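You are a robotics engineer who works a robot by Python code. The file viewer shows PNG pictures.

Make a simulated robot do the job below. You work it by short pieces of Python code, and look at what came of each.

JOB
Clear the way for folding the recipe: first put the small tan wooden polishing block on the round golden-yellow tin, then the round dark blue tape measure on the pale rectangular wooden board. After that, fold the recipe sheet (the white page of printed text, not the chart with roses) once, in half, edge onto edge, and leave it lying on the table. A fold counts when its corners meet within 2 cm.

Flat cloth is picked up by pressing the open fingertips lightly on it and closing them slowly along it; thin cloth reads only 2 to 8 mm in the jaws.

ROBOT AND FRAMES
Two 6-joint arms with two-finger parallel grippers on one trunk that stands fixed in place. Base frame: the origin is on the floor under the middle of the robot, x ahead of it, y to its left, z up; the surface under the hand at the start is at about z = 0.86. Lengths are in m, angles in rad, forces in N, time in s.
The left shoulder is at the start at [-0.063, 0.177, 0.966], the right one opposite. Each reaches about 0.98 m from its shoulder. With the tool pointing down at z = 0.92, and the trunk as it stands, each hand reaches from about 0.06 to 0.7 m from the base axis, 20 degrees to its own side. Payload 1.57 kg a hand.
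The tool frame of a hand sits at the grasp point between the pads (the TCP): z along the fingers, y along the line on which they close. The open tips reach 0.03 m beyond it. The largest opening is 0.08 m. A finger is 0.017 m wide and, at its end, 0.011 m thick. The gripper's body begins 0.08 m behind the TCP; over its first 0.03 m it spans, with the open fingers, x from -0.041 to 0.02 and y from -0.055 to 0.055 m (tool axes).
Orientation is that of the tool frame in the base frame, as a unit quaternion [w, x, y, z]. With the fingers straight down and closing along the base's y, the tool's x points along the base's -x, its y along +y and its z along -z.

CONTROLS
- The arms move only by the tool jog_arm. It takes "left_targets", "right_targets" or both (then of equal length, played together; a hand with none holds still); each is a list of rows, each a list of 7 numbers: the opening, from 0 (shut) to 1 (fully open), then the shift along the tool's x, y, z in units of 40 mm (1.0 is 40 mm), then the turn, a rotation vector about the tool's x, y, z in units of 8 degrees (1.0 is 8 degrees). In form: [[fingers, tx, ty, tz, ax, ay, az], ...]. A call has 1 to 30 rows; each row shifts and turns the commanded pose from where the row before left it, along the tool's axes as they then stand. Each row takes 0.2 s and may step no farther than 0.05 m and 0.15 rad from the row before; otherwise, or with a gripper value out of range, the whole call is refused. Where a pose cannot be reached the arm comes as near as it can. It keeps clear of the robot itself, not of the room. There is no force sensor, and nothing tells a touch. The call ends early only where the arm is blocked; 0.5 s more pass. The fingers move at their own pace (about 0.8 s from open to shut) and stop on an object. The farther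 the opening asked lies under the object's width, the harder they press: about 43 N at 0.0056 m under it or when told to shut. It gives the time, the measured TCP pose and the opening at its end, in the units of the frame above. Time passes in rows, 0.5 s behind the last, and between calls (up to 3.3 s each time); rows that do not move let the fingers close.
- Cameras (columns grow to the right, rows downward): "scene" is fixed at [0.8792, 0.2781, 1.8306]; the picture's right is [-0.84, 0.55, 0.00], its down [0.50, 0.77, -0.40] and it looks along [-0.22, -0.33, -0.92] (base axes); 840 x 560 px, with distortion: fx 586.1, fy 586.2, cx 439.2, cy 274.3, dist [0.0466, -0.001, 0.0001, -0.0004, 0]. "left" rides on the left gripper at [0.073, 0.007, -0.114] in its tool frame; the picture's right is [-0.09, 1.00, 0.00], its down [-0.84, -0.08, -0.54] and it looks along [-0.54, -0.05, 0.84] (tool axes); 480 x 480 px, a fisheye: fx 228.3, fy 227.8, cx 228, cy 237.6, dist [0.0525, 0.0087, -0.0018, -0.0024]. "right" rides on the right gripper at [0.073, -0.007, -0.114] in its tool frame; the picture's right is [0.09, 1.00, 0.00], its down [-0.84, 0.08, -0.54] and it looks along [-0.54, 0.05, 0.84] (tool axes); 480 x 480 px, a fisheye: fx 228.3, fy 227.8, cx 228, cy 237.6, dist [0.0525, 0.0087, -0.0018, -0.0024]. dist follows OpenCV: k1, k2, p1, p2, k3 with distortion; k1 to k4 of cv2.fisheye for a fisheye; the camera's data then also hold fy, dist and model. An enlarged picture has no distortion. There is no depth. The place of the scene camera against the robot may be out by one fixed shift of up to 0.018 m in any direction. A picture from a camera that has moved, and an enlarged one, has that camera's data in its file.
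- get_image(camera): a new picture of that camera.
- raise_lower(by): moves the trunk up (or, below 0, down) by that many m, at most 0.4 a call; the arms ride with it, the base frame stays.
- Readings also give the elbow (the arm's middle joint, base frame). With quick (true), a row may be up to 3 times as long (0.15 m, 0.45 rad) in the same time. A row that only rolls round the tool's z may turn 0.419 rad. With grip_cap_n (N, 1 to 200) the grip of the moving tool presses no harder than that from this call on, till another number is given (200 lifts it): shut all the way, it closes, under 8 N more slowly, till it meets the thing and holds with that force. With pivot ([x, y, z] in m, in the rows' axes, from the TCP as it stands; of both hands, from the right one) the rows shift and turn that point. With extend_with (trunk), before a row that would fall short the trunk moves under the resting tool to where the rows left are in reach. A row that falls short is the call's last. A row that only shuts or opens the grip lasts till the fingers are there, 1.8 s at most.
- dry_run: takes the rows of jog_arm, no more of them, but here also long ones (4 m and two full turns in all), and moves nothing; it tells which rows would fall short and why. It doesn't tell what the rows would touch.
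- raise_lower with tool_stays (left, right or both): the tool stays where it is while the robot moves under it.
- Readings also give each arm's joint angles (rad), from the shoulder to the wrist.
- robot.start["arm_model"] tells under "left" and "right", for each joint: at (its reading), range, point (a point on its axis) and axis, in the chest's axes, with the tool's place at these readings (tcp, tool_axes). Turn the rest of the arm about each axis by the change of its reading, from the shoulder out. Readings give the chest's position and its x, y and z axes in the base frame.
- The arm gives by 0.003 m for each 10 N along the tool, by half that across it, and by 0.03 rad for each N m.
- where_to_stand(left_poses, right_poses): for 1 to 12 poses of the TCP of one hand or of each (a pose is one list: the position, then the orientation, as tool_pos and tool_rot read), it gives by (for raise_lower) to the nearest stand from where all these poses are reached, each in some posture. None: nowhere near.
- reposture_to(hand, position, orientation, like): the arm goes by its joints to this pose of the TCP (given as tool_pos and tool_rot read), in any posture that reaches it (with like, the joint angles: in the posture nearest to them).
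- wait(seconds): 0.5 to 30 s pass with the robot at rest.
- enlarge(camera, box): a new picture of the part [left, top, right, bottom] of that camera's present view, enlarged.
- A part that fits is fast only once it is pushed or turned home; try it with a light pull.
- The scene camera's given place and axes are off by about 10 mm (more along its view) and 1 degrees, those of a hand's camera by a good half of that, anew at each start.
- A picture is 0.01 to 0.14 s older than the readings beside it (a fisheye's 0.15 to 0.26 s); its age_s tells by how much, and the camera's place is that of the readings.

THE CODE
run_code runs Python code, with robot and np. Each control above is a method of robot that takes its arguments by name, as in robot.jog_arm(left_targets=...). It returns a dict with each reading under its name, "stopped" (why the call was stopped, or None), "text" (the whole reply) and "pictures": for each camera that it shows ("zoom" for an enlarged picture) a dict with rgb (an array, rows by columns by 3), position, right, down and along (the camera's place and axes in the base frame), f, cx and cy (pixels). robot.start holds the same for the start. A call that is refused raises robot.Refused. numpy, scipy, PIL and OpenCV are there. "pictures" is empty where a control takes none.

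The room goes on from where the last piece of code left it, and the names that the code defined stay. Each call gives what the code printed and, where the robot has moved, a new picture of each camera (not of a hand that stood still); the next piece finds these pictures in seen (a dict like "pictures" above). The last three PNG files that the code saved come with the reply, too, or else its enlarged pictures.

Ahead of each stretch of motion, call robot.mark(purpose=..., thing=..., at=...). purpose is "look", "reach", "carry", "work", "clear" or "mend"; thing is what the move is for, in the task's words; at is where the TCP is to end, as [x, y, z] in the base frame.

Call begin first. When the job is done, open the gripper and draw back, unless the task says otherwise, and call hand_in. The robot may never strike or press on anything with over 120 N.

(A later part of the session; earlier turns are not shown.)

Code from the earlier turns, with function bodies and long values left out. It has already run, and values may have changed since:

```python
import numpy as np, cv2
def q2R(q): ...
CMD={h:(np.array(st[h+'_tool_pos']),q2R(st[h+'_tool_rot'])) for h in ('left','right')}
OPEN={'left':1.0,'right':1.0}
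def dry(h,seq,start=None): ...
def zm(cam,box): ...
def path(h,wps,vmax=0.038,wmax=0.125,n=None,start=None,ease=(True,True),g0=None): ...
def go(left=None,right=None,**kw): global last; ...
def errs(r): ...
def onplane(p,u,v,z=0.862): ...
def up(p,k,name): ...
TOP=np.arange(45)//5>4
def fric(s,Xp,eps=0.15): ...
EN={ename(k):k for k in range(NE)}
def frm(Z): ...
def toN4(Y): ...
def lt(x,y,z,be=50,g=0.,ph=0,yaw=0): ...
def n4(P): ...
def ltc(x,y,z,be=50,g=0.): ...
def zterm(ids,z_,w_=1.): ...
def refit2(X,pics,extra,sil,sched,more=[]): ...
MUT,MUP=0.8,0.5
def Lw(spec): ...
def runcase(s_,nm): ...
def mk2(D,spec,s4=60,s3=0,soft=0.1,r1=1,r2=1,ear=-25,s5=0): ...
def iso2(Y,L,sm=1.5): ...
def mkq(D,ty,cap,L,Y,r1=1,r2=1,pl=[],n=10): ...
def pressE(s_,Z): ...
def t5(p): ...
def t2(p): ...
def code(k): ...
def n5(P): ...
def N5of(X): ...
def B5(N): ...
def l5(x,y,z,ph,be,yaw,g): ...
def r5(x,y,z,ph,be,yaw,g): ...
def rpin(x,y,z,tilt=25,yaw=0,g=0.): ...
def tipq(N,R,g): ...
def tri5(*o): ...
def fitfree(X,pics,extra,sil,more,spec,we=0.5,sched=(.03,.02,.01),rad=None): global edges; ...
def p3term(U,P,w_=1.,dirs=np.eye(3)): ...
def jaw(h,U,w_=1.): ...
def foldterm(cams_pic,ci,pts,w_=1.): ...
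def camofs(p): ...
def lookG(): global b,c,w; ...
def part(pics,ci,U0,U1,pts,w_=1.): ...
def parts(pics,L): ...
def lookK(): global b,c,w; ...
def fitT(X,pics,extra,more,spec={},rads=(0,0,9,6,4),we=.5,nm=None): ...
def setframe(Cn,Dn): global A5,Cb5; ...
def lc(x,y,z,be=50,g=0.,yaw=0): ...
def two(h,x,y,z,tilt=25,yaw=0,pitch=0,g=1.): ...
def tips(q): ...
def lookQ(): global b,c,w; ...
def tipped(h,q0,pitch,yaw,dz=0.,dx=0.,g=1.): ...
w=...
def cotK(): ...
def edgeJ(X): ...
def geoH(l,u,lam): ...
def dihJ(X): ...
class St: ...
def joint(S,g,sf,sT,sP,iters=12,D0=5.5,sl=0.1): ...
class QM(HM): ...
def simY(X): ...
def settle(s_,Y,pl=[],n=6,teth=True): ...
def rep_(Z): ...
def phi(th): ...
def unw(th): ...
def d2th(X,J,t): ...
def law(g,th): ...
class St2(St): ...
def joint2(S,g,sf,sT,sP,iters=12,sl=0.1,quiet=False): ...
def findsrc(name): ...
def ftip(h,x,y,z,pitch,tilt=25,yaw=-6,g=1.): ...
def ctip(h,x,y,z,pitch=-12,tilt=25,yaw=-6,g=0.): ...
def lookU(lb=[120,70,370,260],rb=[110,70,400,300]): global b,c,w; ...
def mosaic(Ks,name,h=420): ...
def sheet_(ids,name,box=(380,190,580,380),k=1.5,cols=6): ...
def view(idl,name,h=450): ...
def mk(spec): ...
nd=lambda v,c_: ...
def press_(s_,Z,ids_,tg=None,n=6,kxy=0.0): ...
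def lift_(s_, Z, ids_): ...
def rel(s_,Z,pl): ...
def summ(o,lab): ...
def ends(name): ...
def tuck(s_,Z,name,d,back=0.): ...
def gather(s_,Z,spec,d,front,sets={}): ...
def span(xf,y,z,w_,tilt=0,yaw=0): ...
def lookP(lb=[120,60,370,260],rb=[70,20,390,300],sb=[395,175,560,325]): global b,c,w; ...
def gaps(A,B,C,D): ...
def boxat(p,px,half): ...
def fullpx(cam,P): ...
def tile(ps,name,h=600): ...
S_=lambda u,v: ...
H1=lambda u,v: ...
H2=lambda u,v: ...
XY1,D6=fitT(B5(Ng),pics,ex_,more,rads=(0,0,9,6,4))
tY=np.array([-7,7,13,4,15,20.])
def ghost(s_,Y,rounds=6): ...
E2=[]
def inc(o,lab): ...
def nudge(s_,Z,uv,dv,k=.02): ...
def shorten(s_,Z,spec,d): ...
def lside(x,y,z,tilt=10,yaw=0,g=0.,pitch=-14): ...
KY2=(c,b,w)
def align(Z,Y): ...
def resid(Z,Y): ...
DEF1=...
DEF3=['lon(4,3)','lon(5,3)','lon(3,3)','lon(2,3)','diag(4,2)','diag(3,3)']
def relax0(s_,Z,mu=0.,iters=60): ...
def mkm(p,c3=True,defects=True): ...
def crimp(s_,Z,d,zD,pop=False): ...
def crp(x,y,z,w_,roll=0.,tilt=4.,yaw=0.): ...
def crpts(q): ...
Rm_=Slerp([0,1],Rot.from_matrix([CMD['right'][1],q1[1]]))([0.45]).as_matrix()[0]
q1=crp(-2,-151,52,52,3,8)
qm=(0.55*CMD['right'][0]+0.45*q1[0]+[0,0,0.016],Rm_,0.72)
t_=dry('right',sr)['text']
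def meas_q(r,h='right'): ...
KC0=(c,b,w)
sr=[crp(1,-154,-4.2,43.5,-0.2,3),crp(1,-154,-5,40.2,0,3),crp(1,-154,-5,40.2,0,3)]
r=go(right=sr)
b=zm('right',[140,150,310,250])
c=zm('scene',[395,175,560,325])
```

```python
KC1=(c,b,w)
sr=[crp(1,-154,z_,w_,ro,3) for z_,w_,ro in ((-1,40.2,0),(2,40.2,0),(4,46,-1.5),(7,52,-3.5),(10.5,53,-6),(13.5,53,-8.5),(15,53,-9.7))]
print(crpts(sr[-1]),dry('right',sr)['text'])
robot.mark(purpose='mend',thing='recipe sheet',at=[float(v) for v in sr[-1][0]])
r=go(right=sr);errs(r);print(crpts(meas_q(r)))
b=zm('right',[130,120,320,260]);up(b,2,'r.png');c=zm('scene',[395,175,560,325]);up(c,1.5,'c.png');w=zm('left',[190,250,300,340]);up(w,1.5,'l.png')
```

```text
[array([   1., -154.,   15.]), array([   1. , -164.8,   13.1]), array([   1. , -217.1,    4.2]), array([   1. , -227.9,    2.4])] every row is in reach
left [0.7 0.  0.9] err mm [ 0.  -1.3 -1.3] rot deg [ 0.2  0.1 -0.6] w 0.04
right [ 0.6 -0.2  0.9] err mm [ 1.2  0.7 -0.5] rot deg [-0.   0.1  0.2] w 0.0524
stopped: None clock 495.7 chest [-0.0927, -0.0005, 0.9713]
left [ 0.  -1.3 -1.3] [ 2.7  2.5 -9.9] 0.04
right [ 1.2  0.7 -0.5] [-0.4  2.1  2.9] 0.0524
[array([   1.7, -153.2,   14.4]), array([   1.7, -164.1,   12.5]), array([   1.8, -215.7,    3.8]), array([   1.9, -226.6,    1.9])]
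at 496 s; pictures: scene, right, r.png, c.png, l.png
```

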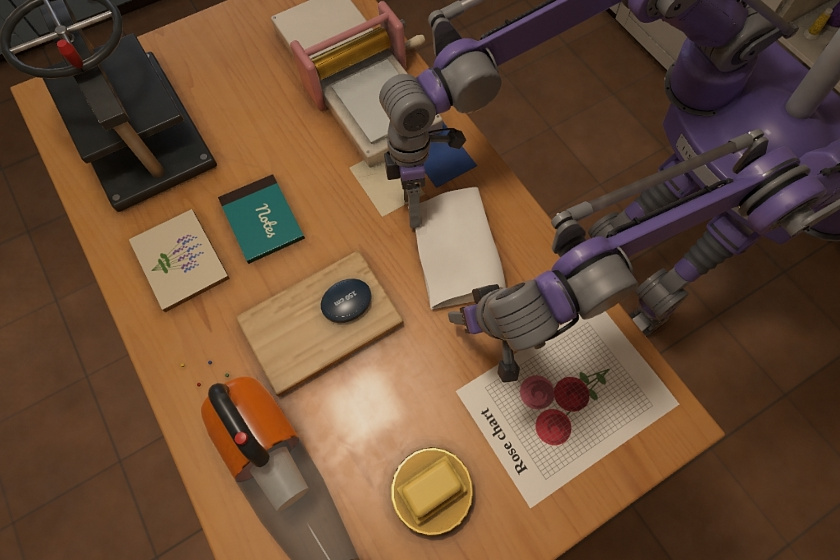

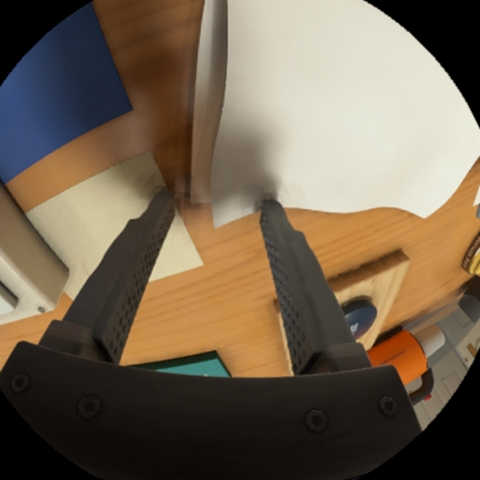

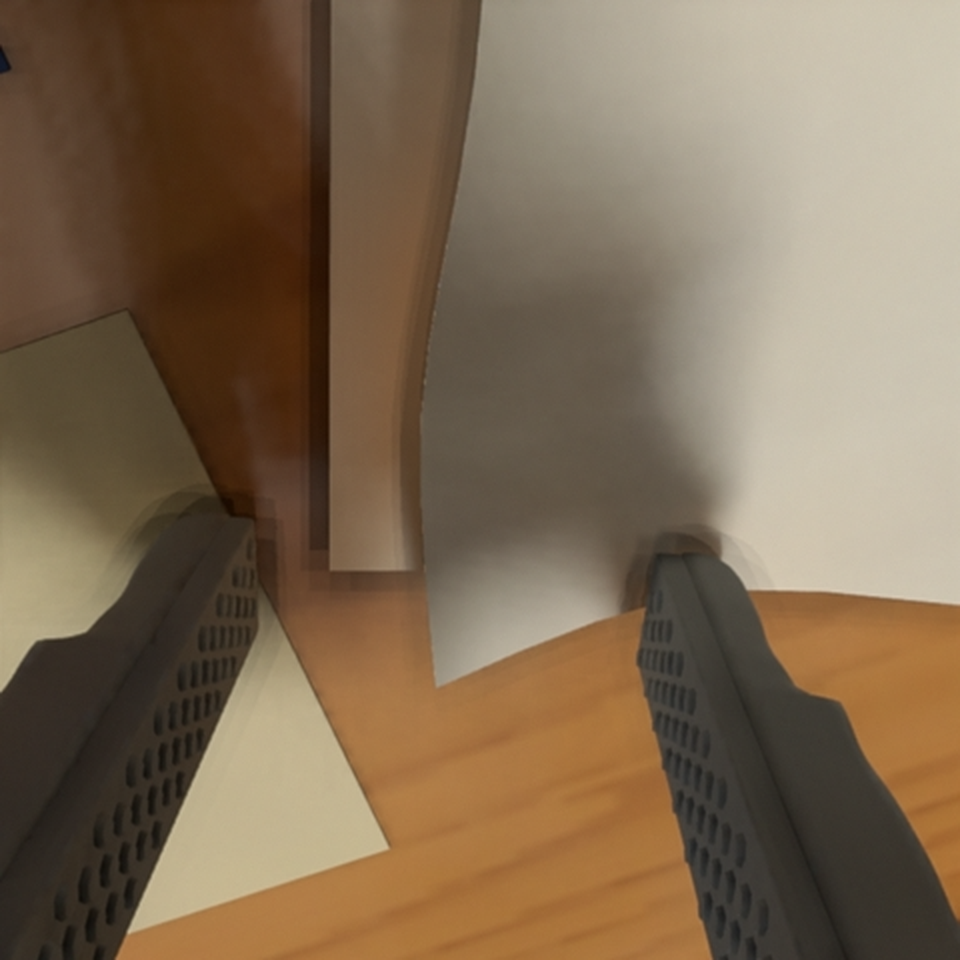

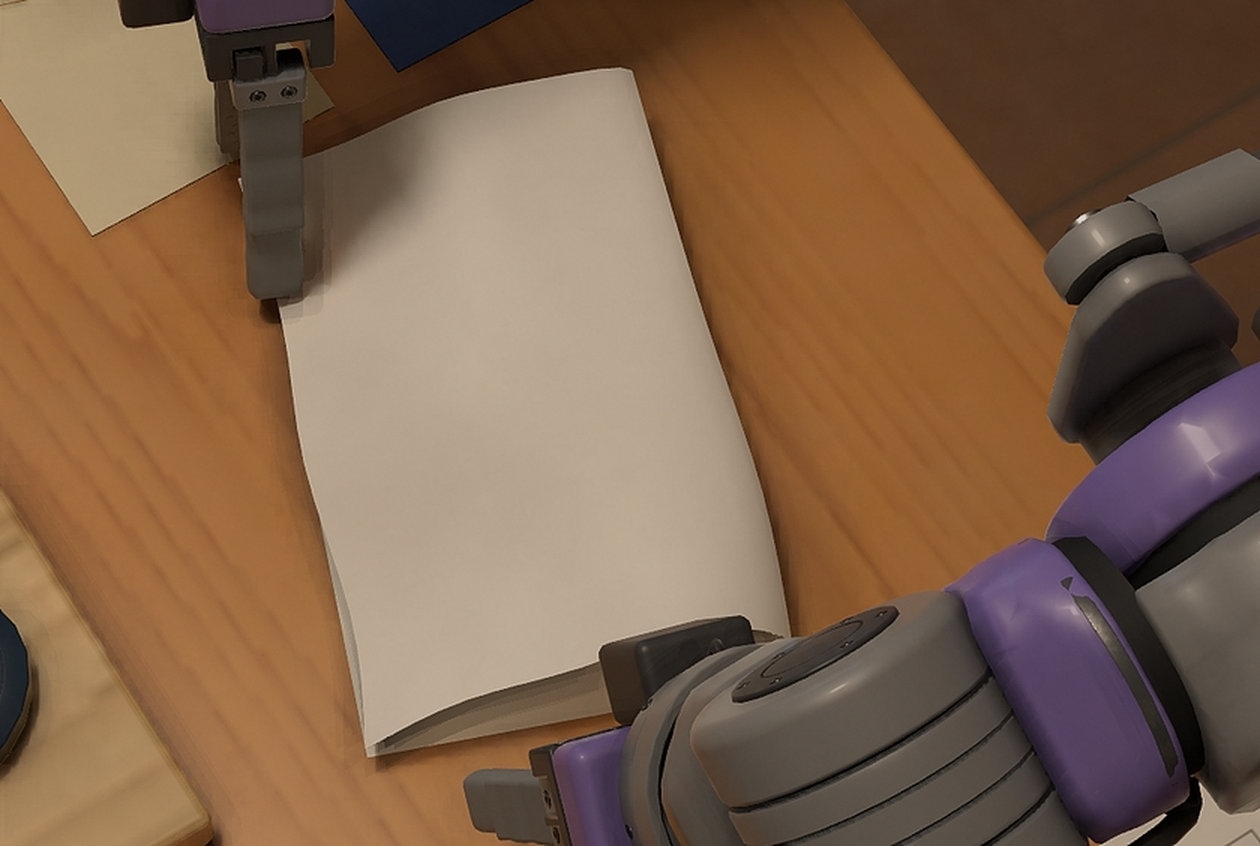

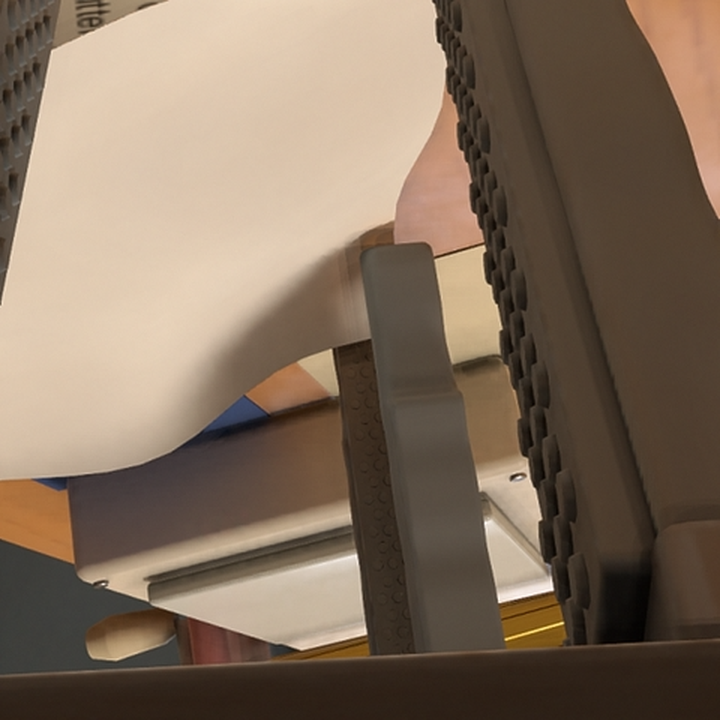

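```python
for z_ in (0,3,6,9,12): print(z_,n5(onplane(b,*t2((330,570)),0.861+z_/1000)),n5(onplane(b,*t2((330,100)),0.861+z_/2000)))
b0=KC0[1];print('before',n5(onplane(b0,*t2((366,481)),0.861)),n5(onplane(b0,*t2((358,100)),0.861)),'card',n5(onplane(b0,*t2((208,249)),0.861)),n5(onplane(b,*t2((129,310)),0.861)),n5(onplane(b0,*t2((428,734)),0.861)),n5(onplane(b,*t2((388,848)),0.861)))
b1=KC1[1];print('before2',n5(onplane(b1,*t2((278,532)),0.861)),n5(onplane(b1,*t2((258,440)),0.861)),n5(onplane(b1,*t2((243,100)),0.861)),n5(onplane(b1,*t2((26,217)),0.861)))
print('A',tri5((c,*t5((238,179))),(b,*t2((437,687)))))
print('pad',n5(onplane(b,*t2((254,519)),0.865)),n5(onplane(b,*t2((257,620)),0.865)))
```

```text
0 [   4.6 -207.3    0. ] [ -52.1 -207.1    0. ]
3 [   3.1 -207.4    3. ] [ -52.2 -207.2    1.5]
6 [   1.6 -207.5    6. ] [ -52.3 -207.2    3. ]
9 [   0.1 -207.7    9. ] [ -52.4 -207.3    4.5]
12 [  -1.5 -207.8   12. ] [ -52.5 -207.4    6. ]
before [   4.2 -208.6    0. ] [ -49.  -209.2    0. ] card [ -29.1 -230.1    0. ] [ -29.1 -230.5    0. ] [  58.4 -196.9    0. ] [  57.8 -197.6    0. ]
before2 [   2.9 -207.     0. ] [  -8.2 -209.     0. ] [ -42.1 -209.6    0. ] [ -29.7 -231.2    0. ]
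A (array([   7. , -194.2,   25. ]), array([1.4, 1.4]))
pad [  -4.8 -217.3    4. ] [  10.3 -217.5    4. ]
at 496 s; pictures: none, as the robot has not moved
```

```python
sh0=n5(onplane(KY2[1],*t2((321,184)),0.8605));D0=n5(onplane(KY2[1],*t2((300,210)),0.861+0.0105));print(sh0,D0,(sh0-D0)/(D0[2]-sh0[2]))
sh1=n5(onplane(b,*t2((310,550)),0.8605));Lv=(sh0-D0)/(D0[2]-sh0[2])
for z_ in (2,4,6,8,10):
    P_=n5(onplane(b,*t2((330,570)),0.861+z_/1000));print(z_,(P_+Lv*(z_+0.5)-sh1).round(1))
```

```text
[  -1.8 -207.4   -0.5] [   1.6 -207.    10.5] [-0.3 -0.  -1. ]
2 [ 1.   2.5 -0. ]
4 [-0.6  2.4 -0. ]
6 [-2.2  2.2 -0. ]
8 [-3.9  2.1 -0. ]
10 [-5.5  1.9 -0. ]
at 496 s; pictures: none, as the robot has not moved
```

```python
KC2=(c,b,w)
sr=[crp(1,y_,z_,53,ro,3) for y_,z_,ro in ((-154.3,17,-11.5),(-154.8,20,-14),(-155.3,22.5,-16),(-155.5,23.6,-17))]
print(crpts(sr[-1]),dry('right',sr)['text'])
robot.mark(purpose='mend',thing='recipe sheet',at=[float(v) for v in sr[-1][0]])
r=go(right=sr);errs(r);print(crpts(meas_q(r)))
b=zm('right',[130,120,320,260]);up(b,2,'r.png');c=zm('scene',[395,175,560,325]);up(c,1.5,'c.png')
```

```text
[array([   1. , -155.5,   23.6]), array([   1. , -166. ,   20.4]), array([   1. , -216.7,    4.9]), array([   1. , -227.2,    1.7])] every row is in reach
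left [0.7 0.  0.9] err mm [-0.1 -1.4 -1.3] rot deg [ 0.2  0.1 -0.6] w 0.04
right [ 0.6 -0.2  0.9] err mm [1.1 0.6 1.5] rot deg [0.2 0.3 0.1] w 0.0524
stopped: None clock 496.8 chest [-0.0928, -0.0006, 0.9713]
left [-0.1 -1.4 -1.3] [ 2.7  2.5 -9.9] 0.04
right [1.1 0.6 1.5] [3.9 6.1 2.6] 0.0524
[array([   1.6, -154.9,   25.1]), array([   1.6, -165.4,   21.8]), array([   1.6, -215.5,    6.5]), array([   1.6, -226. ,    3.2])]
at 497 s; pictures: scene, right, r.png, c.png
```

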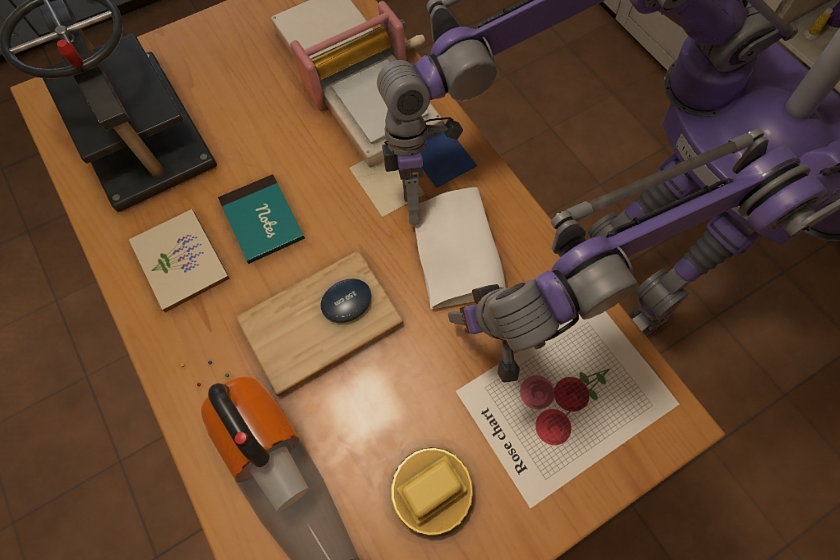

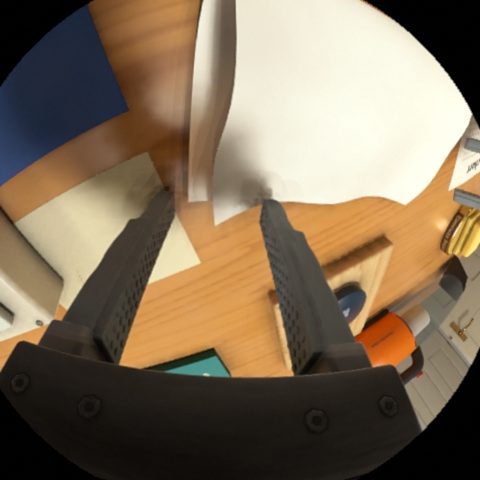

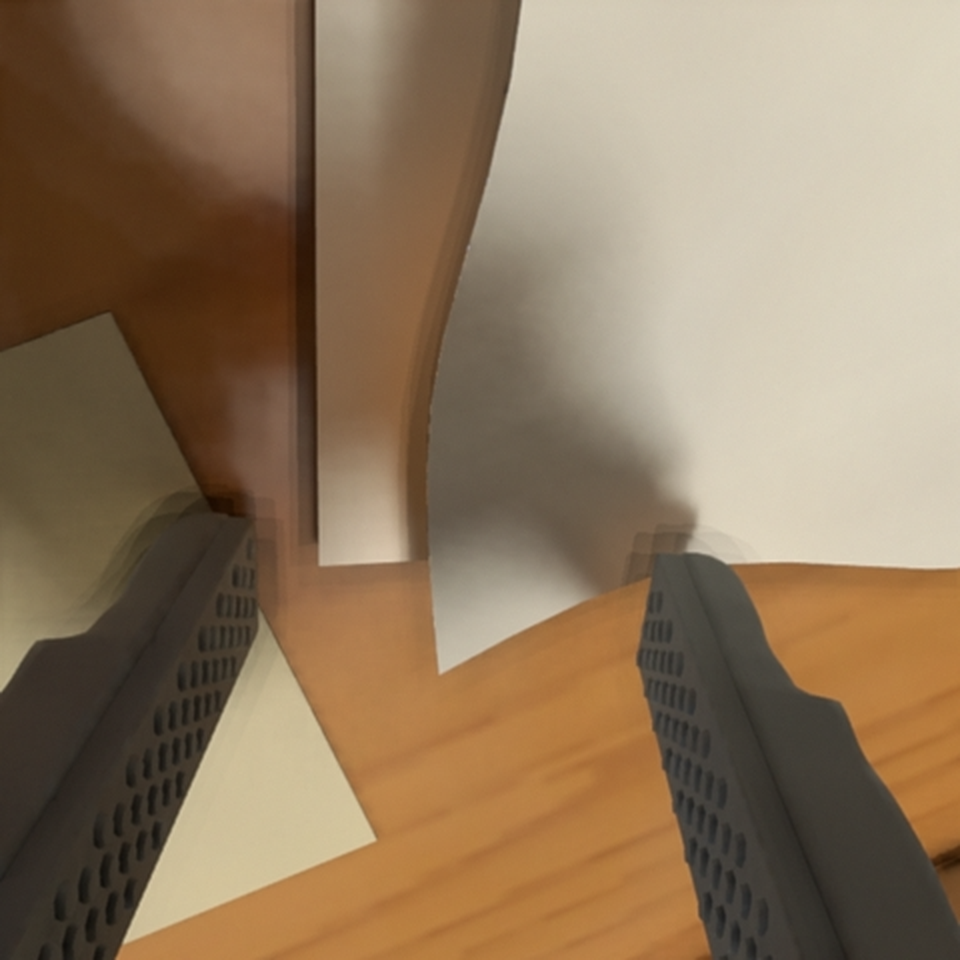

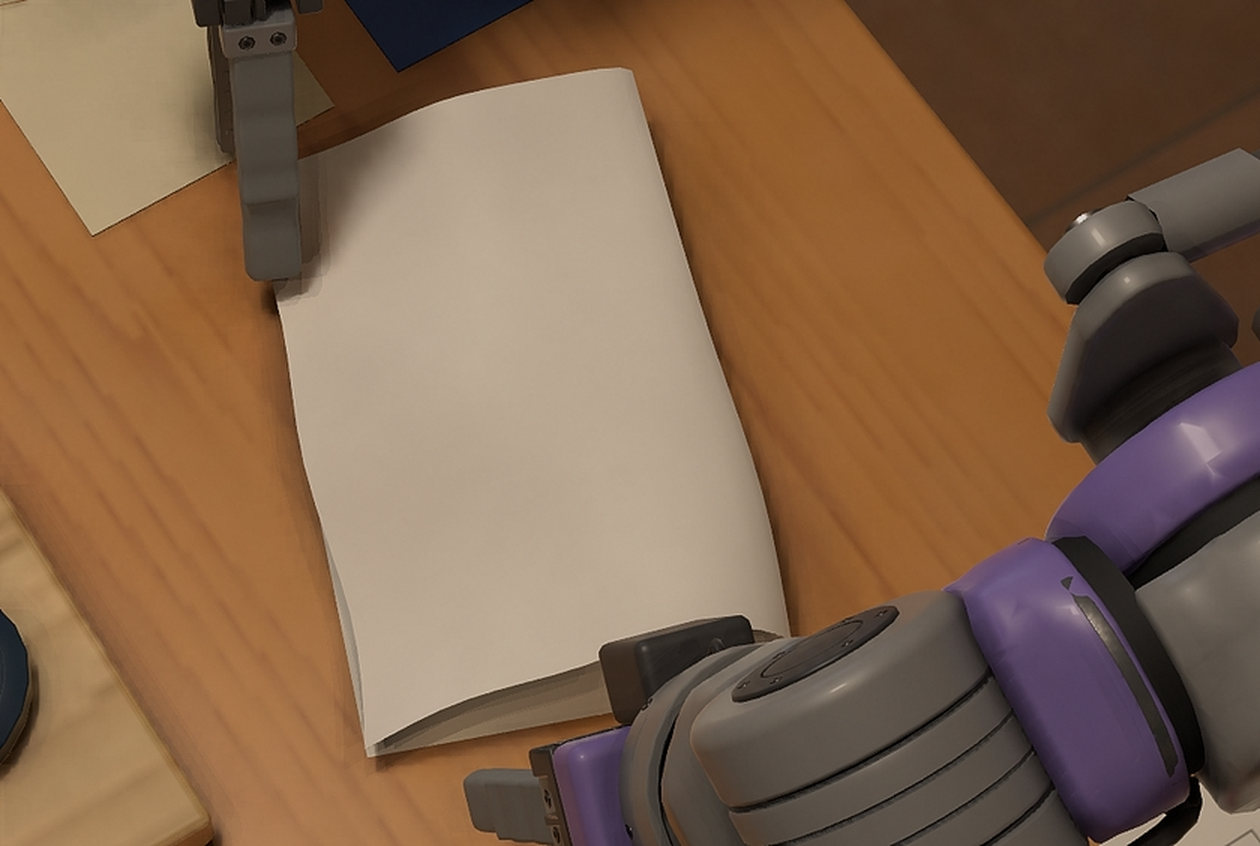

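```python
KC3=(c,b,w)
bA,bB=KC2[1],b
D_=tri5((bA,*t2((330,570))),(bB,*t2((319,566))));A_=tri5((bA,*t2((437,687))),(bB,*t2((440,675))));print('D',D_,'A',A_)
print('card',tri5((bA,*t2((129,310))),(bB,*t2((111,312)))),tri5((bA,*t2((388,848))),(bB,*t2((377,839)))))
z1=zm('scene',[420,285,460,325]);z2=zm('left',[235,185,305,255]);z3=zm('right',[380,140,460,220]);tile([z1,z2,z3],'m1.png');up(zm('right',[40,0,470,330]),2,'r.png');up(zm('left',[110,150,350,340]),2,'l.png')
```

```text
D (array([   4.3, -207.3,    0.4]), array([0.1, 0.1])) A (array([  12.2, -194. ,   18.9]), array([0., 0.]))
card (array([ -28.2, -231.1,   -4.1]), array([0.1, 0.1])) (array([  58. , -197.6,   -0.4]), array([0.1, 0.1]))
[(564, 840, 3), (480, 480, 3), (480, 480, 3)] [(600, 893, 3), (600, 600, 3), (600, 600, 3)]
at 497 s; pictures: r.png, l.png
```

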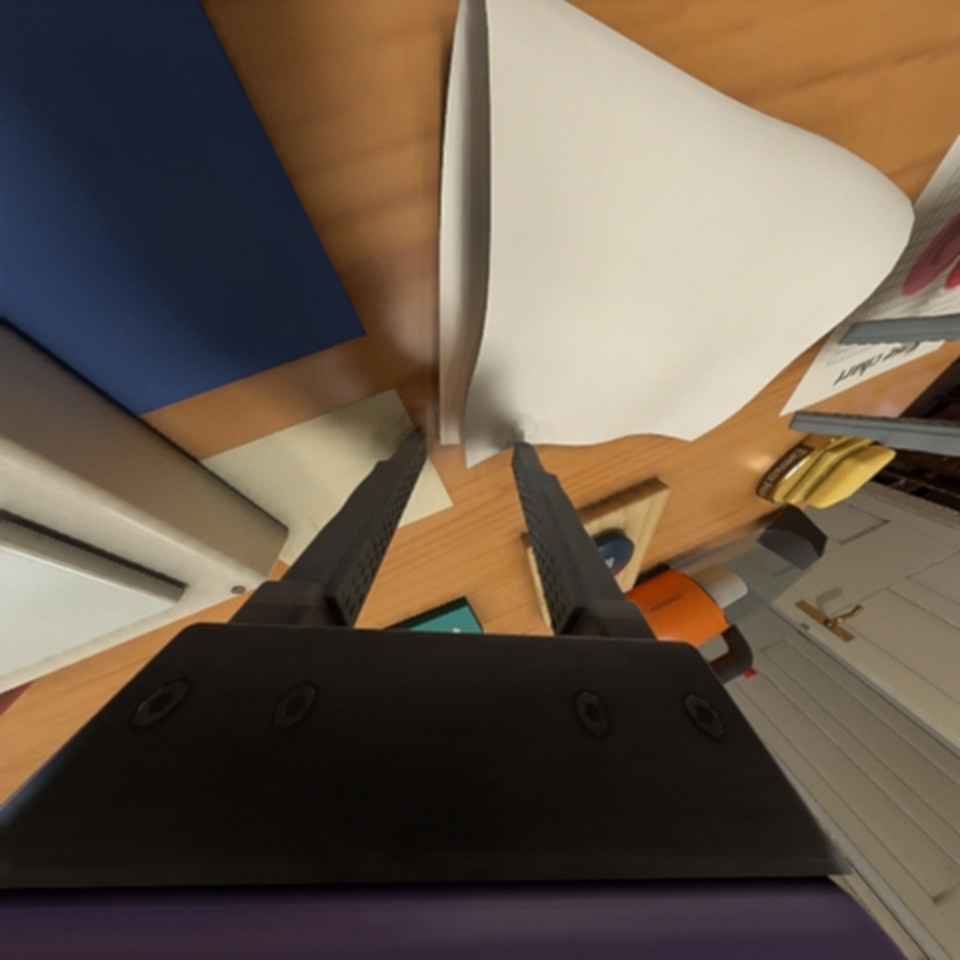

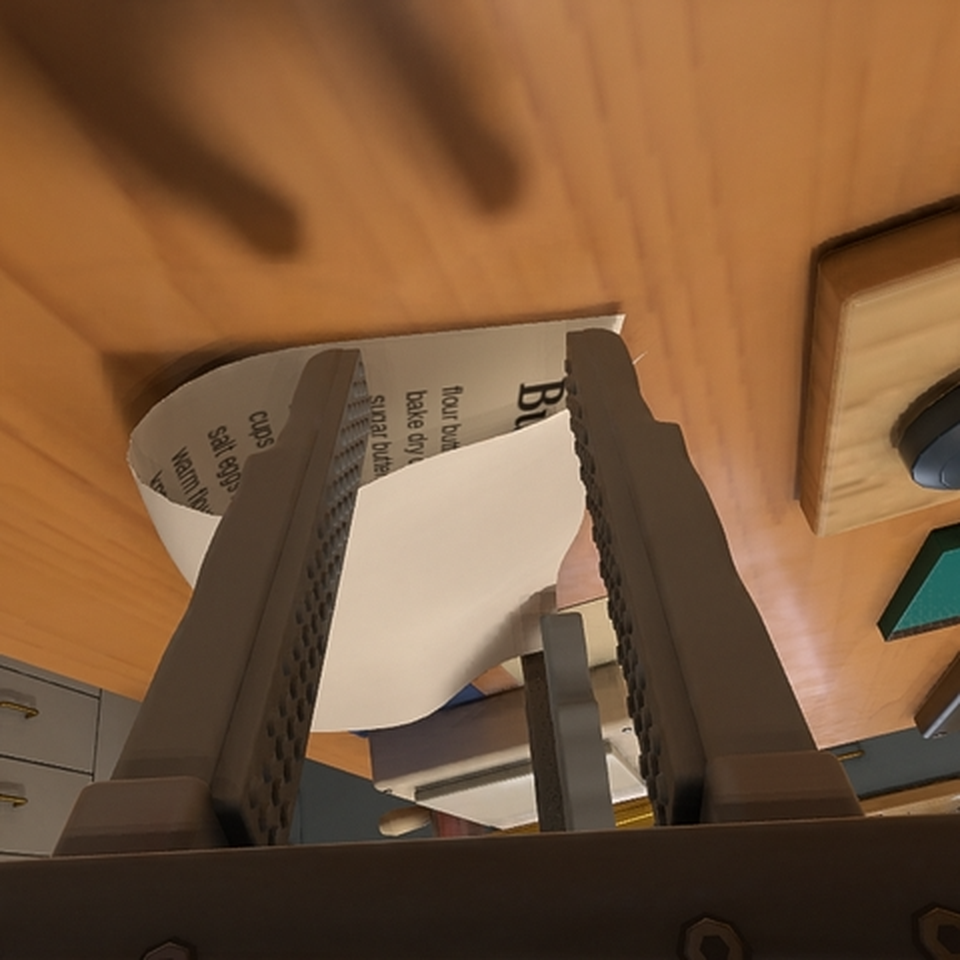

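```python
wl_=zm('left',[110,150,350,340]);br_=zm('right',[40,0,470,330])
B_=tri5((c,*t5((373,744))),(wl_,*t2((646,353))));B3_=tri5((c,*t5((373,744))),(br_,*t2((692,441))));C_=tri5((c,*t5((368,757))),(wl_,*t2((625,315))));print(B_,B3_,C_)
Acam=tri5((KC2[0],*t5((238,179))),(KC2[1],*t2((437,687))))[0];print(Acam)
gaps(Acam,B_[0],C_[0],np.array([2.8,-207.3,3.5]))
```

```text
(array([ 0.5,  5.7, 16.2]), array([1.7, 1.7])) (array([ 1.8,  4.6, 18.2]), array([2.6, 2.6])) (array([ 1.2,  2.6, -1.2]), array([0.8, 0.8]))
[   7.  -194.2   25. ]
B-C [-0.6  3.1 17.4] 17.7 | A-D [ 4.3 13.1 21.5] 25.5
at 497 s; pictures: 1404_zoom.png, 1405_zoom.png
```

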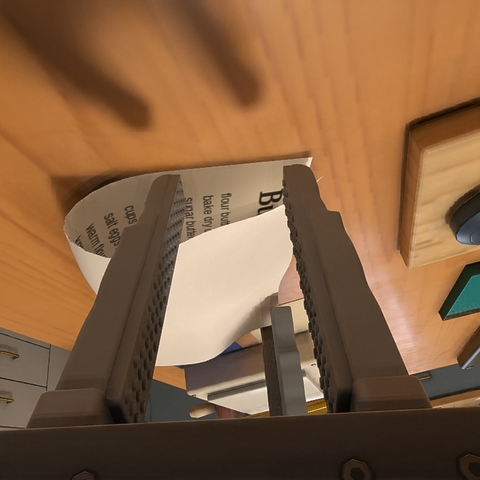

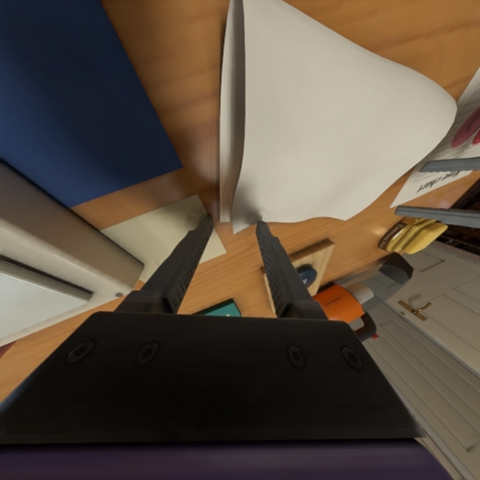

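```python
import time
import inspect
lookP()
print(CMD['right'][0],CMD['left'][0],OPEN)
```

```text
[ 0.6 -0.2  0.9] [0.7 0.  0.9] {'left': 0.5, 'right': 0.6625}
at 497 s; pictures: c.png, l.png, r.png
```

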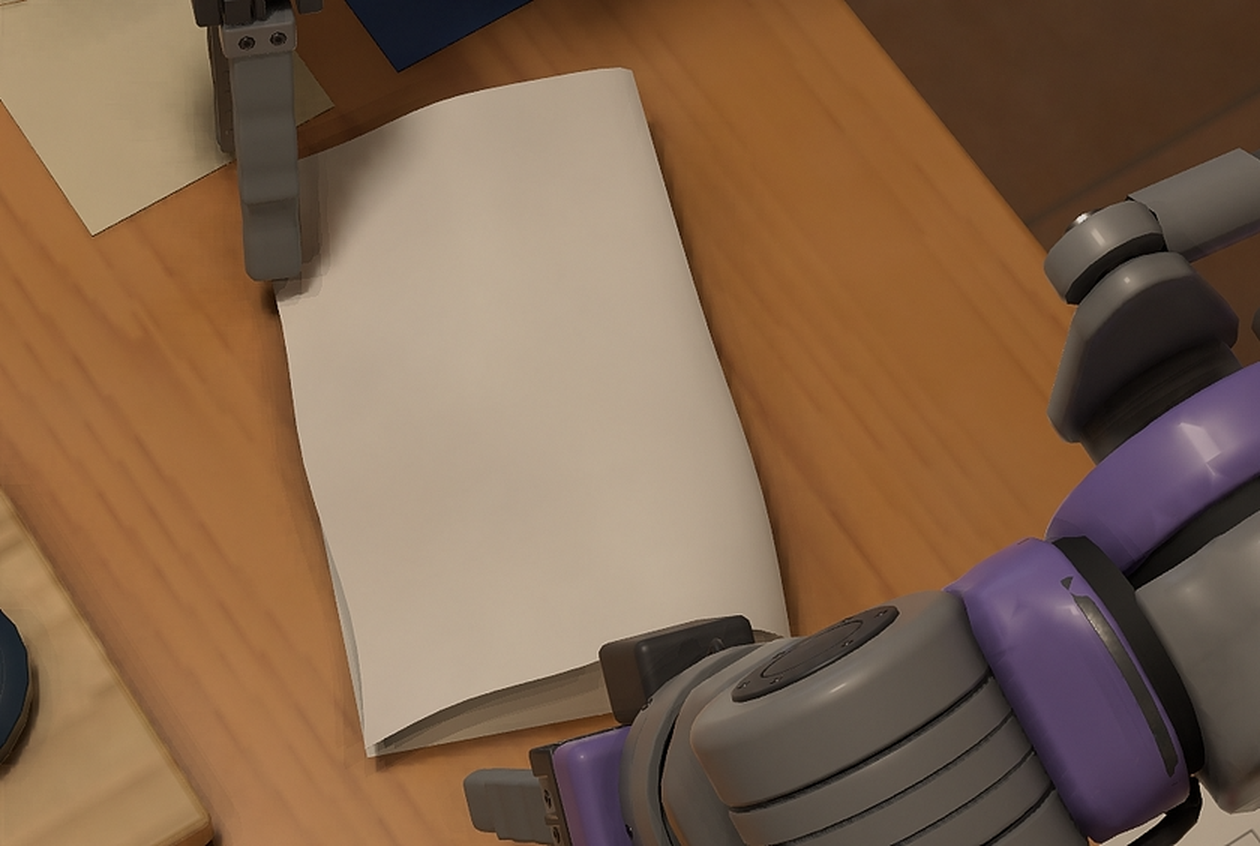

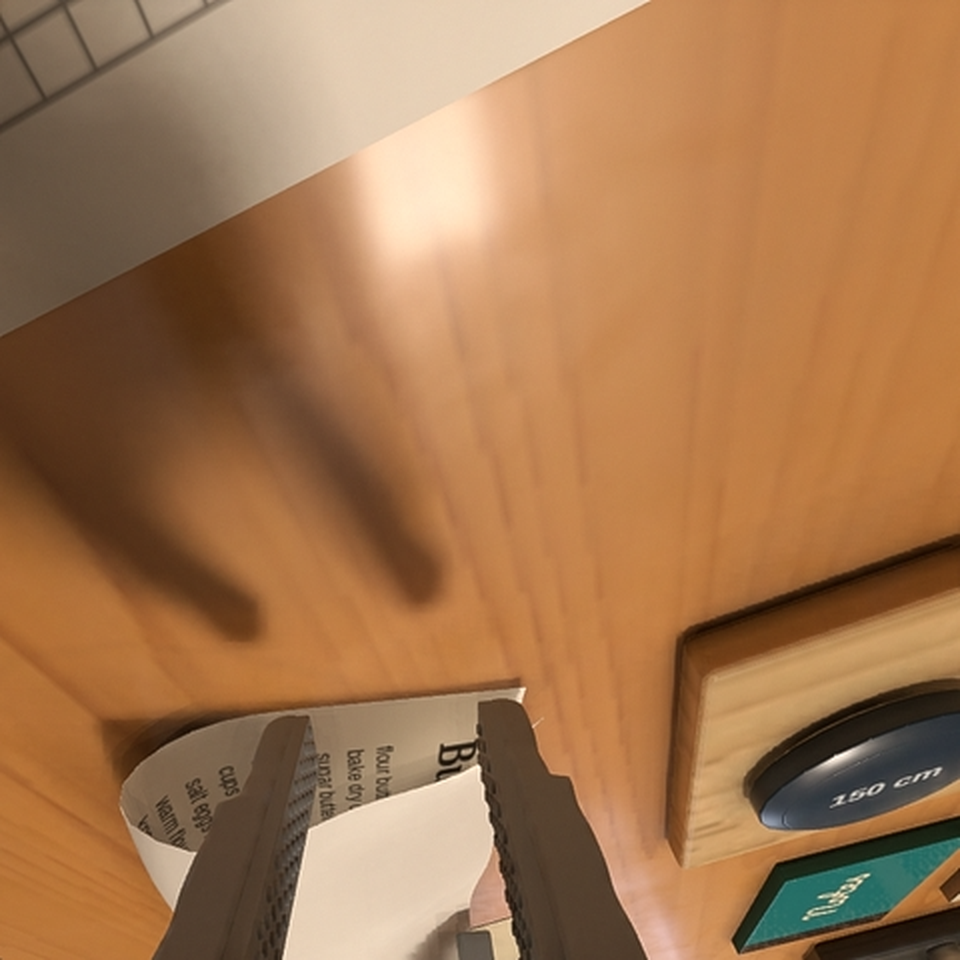

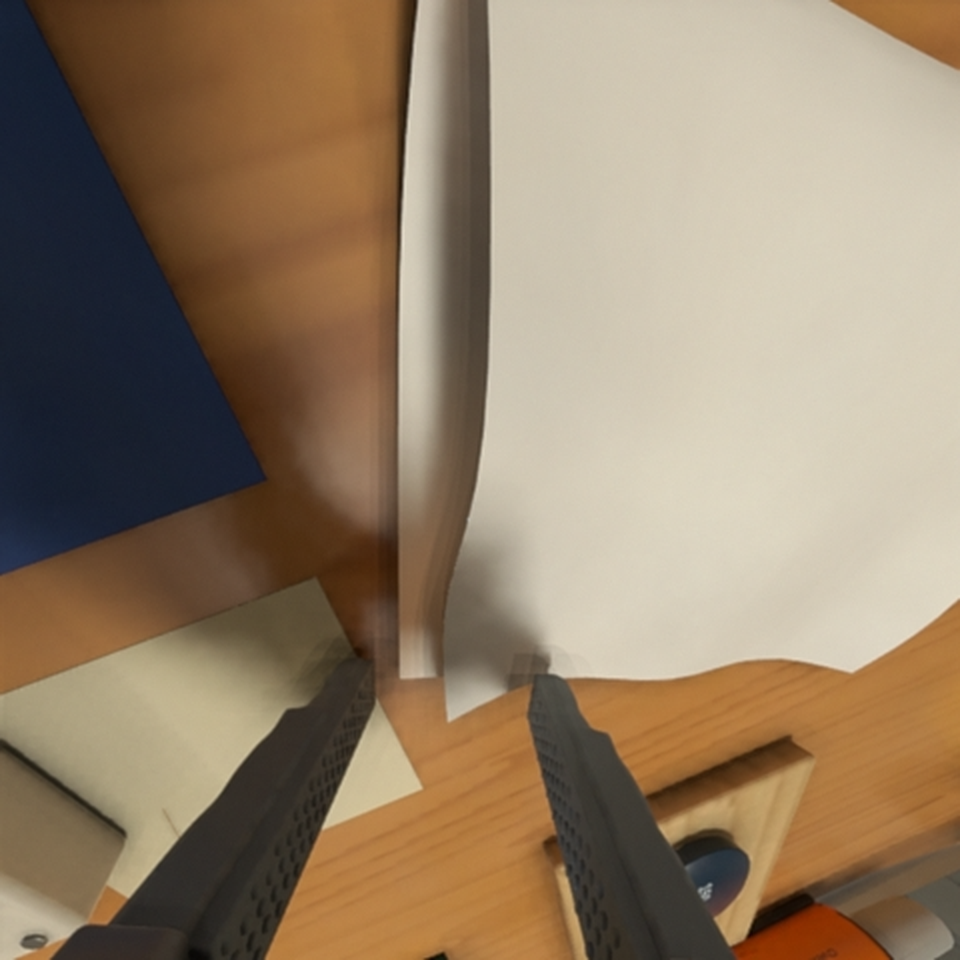

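```python
import glob,os
fs=sorted(glob.glob('/workdir/runs/start0/*.py'))
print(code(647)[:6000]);print('=======');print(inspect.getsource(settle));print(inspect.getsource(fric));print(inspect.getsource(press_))
np.set_printoptions(precision=0,suppress=True,linewidth=220)
print(XY1.reshape(9,5,3).transpose(2,0,1))
```

```text
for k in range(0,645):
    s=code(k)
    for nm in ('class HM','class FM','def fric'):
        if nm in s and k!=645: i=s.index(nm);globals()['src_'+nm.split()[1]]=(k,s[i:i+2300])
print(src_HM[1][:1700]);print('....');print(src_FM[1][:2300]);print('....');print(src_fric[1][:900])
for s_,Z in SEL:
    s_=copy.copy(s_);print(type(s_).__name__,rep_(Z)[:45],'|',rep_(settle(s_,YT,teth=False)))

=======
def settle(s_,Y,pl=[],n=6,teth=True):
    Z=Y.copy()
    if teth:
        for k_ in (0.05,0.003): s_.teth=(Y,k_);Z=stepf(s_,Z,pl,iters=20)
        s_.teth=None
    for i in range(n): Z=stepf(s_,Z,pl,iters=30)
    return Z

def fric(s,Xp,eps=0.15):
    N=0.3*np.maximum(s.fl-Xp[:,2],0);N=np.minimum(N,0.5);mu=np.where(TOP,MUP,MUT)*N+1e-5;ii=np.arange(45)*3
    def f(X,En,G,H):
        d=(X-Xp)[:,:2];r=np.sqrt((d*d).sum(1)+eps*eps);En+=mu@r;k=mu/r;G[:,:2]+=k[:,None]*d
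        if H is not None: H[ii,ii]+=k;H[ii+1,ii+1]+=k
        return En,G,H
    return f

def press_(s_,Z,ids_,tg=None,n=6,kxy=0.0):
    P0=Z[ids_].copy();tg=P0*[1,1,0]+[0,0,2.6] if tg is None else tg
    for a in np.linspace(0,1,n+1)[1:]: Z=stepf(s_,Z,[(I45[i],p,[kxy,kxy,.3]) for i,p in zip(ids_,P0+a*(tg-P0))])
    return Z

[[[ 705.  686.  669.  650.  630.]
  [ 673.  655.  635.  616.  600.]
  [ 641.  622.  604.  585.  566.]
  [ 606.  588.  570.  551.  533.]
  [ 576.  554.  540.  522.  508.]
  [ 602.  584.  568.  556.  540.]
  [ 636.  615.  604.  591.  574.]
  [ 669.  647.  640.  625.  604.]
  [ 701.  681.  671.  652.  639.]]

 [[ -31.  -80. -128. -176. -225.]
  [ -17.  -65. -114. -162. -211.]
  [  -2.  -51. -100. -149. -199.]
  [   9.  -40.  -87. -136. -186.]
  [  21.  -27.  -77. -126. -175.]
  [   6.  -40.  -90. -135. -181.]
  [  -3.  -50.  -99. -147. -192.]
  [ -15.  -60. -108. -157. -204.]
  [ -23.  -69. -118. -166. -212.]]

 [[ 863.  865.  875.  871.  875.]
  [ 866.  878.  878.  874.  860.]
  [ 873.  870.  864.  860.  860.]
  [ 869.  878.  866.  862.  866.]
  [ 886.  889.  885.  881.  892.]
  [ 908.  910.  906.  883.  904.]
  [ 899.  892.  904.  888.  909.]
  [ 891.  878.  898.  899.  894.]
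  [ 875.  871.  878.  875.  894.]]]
at 497 s; pictures: none, as the robot has not moved
```

```python
print(src_HM[1]);print('....');print(src_FM[1]);print('....')
print([k.__name__ for k in type(E2[0][0]).__mro__])
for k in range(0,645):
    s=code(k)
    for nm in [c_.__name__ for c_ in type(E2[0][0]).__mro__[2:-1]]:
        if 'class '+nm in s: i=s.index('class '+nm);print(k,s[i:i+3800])
```

```text
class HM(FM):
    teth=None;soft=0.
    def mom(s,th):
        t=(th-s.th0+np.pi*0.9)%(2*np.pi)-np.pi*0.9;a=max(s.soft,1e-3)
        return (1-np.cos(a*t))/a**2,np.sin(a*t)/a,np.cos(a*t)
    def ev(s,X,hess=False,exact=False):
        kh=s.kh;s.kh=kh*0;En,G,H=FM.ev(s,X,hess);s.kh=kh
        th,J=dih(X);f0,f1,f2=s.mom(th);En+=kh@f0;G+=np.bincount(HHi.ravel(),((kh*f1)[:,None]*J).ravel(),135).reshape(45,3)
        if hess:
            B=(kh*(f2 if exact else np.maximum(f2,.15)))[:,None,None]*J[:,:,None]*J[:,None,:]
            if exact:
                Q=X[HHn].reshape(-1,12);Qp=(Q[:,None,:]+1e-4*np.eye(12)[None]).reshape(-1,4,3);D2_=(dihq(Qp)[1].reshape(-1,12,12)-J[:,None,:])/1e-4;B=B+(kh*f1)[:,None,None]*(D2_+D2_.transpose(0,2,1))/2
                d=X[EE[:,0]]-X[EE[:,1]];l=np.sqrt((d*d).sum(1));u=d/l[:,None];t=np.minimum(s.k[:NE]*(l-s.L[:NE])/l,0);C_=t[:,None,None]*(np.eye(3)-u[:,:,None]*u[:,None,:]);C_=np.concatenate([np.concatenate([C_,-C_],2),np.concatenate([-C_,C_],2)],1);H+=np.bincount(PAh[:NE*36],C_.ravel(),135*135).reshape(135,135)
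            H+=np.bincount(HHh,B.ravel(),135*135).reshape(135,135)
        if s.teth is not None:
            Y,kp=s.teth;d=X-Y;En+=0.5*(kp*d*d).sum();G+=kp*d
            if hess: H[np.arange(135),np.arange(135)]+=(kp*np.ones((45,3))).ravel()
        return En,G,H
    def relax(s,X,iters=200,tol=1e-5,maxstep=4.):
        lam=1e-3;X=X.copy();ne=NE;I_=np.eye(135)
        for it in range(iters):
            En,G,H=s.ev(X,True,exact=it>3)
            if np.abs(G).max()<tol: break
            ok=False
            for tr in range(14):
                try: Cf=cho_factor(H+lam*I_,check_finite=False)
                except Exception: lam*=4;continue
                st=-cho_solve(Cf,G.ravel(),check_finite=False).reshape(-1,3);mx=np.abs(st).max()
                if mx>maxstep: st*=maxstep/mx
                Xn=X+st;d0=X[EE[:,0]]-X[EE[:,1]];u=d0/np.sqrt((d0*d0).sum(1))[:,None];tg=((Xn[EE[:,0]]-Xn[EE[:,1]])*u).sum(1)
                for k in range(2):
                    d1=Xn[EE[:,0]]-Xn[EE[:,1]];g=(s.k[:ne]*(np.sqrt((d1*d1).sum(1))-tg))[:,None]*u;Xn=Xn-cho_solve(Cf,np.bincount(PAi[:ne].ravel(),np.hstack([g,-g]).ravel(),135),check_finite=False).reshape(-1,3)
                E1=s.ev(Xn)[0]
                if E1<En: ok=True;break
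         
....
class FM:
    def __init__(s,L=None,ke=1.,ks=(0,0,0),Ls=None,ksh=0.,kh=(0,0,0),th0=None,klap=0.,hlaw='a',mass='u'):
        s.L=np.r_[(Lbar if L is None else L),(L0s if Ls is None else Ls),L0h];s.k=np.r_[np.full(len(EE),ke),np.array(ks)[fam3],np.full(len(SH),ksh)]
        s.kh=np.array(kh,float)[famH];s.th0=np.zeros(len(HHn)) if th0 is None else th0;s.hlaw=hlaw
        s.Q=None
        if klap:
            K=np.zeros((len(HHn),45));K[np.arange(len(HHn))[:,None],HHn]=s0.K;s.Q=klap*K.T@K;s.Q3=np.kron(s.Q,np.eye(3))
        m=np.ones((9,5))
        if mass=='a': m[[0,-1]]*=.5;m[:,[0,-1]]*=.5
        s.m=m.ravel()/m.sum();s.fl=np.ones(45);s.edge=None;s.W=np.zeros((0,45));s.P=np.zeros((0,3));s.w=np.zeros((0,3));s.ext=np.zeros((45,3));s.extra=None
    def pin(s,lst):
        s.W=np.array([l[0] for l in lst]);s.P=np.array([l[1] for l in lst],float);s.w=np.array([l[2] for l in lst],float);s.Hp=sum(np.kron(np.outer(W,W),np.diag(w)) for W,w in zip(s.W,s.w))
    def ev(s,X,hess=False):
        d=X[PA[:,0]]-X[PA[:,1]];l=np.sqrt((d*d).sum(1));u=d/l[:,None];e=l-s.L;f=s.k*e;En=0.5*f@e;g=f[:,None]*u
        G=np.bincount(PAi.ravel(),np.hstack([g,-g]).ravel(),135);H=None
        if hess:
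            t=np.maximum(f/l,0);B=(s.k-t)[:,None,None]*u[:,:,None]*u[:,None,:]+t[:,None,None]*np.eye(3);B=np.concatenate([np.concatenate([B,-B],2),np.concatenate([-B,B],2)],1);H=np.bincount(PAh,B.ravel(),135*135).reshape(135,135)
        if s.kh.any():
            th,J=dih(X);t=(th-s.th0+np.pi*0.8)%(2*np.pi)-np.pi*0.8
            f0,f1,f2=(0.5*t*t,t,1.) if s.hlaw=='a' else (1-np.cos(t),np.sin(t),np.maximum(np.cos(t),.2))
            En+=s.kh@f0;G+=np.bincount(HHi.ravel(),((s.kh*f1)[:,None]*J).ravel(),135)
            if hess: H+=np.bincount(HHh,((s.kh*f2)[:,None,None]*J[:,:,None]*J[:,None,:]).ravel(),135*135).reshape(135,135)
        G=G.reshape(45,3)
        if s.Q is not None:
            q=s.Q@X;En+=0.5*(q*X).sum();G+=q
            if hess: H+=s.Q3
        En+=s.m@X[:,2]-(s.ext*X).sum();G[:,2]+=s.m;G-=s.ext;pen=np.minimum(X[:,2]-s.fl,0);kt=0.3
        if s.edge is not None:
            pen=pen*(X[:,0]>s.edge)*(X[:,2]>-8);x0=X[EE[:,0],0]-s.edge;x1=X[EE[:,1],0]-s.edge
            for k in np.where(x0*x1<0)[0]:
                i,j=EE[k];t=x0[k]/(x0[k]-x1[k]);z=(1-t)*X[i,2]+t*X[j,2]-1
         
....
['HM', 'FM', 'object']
at 497 s; pictures: none, as the robot has not moved
```

```python
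k,_=src_FM;s=code(k);i=s.index('class FM');print(s[i+2200:i+4200])
s_,Z=E2[0];print(s_.fl.reshape(9,5),TOP.reshape(9,5).astype(int),MUP,MUT,tY)
for s_,Z in E2: print(rep_(Z),Z[:5,2])
print(DEF1,DEF3,list(EN)[:200:7])
```

```text
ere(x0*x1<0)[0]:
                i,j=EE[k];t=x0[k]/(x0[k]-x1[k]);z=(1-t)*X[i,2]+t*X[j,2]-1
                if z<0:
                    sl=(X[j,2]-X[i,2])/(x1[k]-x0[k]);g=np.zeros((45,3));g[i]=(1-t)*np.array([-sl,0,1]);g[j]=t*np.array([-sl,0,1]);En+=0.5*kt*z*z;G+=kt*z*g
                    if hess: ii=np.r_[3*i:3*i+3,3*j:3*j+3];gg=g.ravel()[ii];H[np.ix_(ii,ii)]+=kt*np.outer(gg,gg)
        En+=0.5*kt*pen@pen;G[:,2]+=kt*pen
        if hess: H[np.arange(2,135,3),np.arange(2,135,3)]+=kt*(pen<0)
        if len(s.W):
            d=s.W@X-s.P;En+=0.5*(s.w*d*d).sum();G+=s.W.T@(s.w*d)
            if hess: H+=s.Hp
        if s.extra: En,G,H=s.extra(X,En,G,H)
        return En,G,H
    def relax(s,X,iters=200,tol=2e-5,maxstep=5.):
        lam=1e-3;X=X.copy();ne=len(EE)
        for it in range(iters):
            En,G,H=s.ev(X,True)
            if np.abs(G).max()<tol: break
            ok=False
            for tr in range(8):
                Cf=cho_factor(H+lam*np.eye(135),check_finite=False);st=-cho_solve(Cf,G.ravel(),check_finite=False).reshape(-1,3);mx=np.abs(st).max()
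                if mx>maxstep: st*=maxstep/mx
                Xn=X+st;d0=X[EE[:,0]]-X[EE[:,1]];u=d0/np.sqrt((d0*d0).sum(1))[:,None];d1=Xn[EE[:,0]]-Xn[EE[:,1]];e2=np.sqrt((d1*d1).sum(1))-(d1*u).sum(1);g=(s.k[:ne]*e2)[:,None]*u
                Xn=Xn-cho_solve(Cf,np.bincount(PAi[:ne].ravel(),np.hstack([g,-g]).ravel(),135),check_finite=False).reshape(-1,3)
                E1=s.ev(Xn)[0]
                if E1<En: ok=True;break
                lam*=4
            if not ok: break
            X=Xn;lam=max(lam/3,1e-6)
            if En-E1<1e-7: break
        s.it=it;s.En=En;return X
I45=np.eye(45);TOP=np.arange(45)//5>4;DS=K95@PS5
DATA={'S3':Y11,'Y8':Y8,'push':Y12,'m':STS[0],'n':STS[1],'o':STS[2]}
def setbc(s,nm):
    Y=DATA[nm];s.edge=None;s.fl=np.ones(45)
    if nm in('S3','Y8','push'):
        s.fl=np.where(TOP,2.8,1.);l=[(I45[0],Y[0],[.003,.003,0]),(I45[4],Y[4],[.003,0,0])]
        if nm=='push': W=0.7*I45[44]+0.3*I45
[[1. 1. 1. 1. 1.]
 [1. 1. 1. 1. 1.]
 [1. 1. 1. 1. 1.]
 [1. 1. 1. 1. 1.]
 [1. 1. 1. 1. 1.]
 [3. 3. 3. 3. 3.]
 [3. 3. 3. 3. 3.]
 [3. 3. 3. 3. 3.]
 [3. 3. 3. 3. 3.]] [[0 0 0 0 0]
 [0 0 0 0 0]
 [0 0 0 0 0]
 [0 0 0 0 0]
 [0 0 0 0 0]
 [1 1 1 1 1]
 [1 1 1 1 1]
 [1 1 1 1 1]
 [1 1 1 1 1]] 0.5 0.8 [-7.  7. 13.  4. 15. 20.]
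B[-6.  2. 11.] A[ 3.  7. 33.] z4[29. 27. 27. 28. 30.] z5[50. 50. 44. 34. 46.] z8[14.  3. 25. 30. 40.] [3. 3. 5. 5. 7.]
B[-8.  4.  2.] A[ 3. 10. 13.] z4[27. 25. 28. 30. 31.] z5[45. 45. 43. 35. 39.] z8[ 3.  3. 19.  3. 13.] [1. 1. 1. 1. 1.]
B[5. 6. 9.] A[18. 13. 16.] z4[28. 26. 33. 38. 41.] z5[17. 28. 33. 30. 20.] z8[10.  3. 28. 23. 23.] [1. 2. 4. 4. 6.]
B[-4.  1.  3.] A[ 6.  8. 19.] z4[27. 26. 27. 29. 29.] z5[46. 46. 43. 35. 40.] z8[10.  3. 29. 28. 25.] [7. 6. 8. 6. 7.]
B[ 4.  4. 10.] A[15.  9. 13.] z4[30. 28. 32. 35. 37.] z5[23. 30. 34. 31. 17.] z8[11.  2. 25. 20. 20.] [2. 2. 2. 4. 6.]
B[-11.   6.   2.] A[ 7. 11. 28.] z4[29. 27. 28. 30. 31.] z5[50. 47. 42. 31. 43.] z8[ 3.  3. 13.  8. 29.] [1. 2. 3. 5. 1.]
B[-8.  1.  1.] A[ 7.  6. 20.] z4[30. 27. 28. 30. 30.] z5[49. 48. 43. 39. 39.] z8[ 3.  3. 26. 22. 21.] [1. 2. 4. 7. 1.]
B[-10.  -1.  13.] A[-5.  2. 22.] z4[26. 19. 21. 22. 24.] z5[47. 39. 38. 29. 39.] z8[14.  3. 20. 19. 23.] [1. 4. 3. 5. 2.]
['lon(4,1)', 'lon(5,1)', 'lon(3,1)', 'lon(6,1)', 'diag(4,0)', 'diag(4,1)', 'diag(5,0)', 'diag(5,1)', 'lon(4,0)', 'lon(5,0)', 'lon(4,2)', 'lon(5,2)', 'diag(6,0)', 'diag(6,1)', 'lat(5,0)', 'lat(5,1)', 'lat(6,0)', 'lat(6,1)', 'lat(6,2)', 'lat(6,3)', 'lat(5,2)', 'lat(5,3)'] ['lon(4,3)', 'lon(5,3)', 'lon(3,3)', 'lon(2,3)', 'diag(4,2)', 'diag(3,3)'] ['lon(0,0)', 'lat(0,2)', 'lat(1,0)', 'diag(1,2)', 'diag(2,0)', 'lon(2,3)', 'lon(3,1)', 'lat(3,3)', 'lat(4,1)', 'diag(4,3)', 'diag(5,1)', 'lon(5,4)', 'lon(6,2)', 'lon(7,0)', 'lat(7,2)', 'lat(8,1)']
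at 497 s; pictures: none, as the robot has not moved
```

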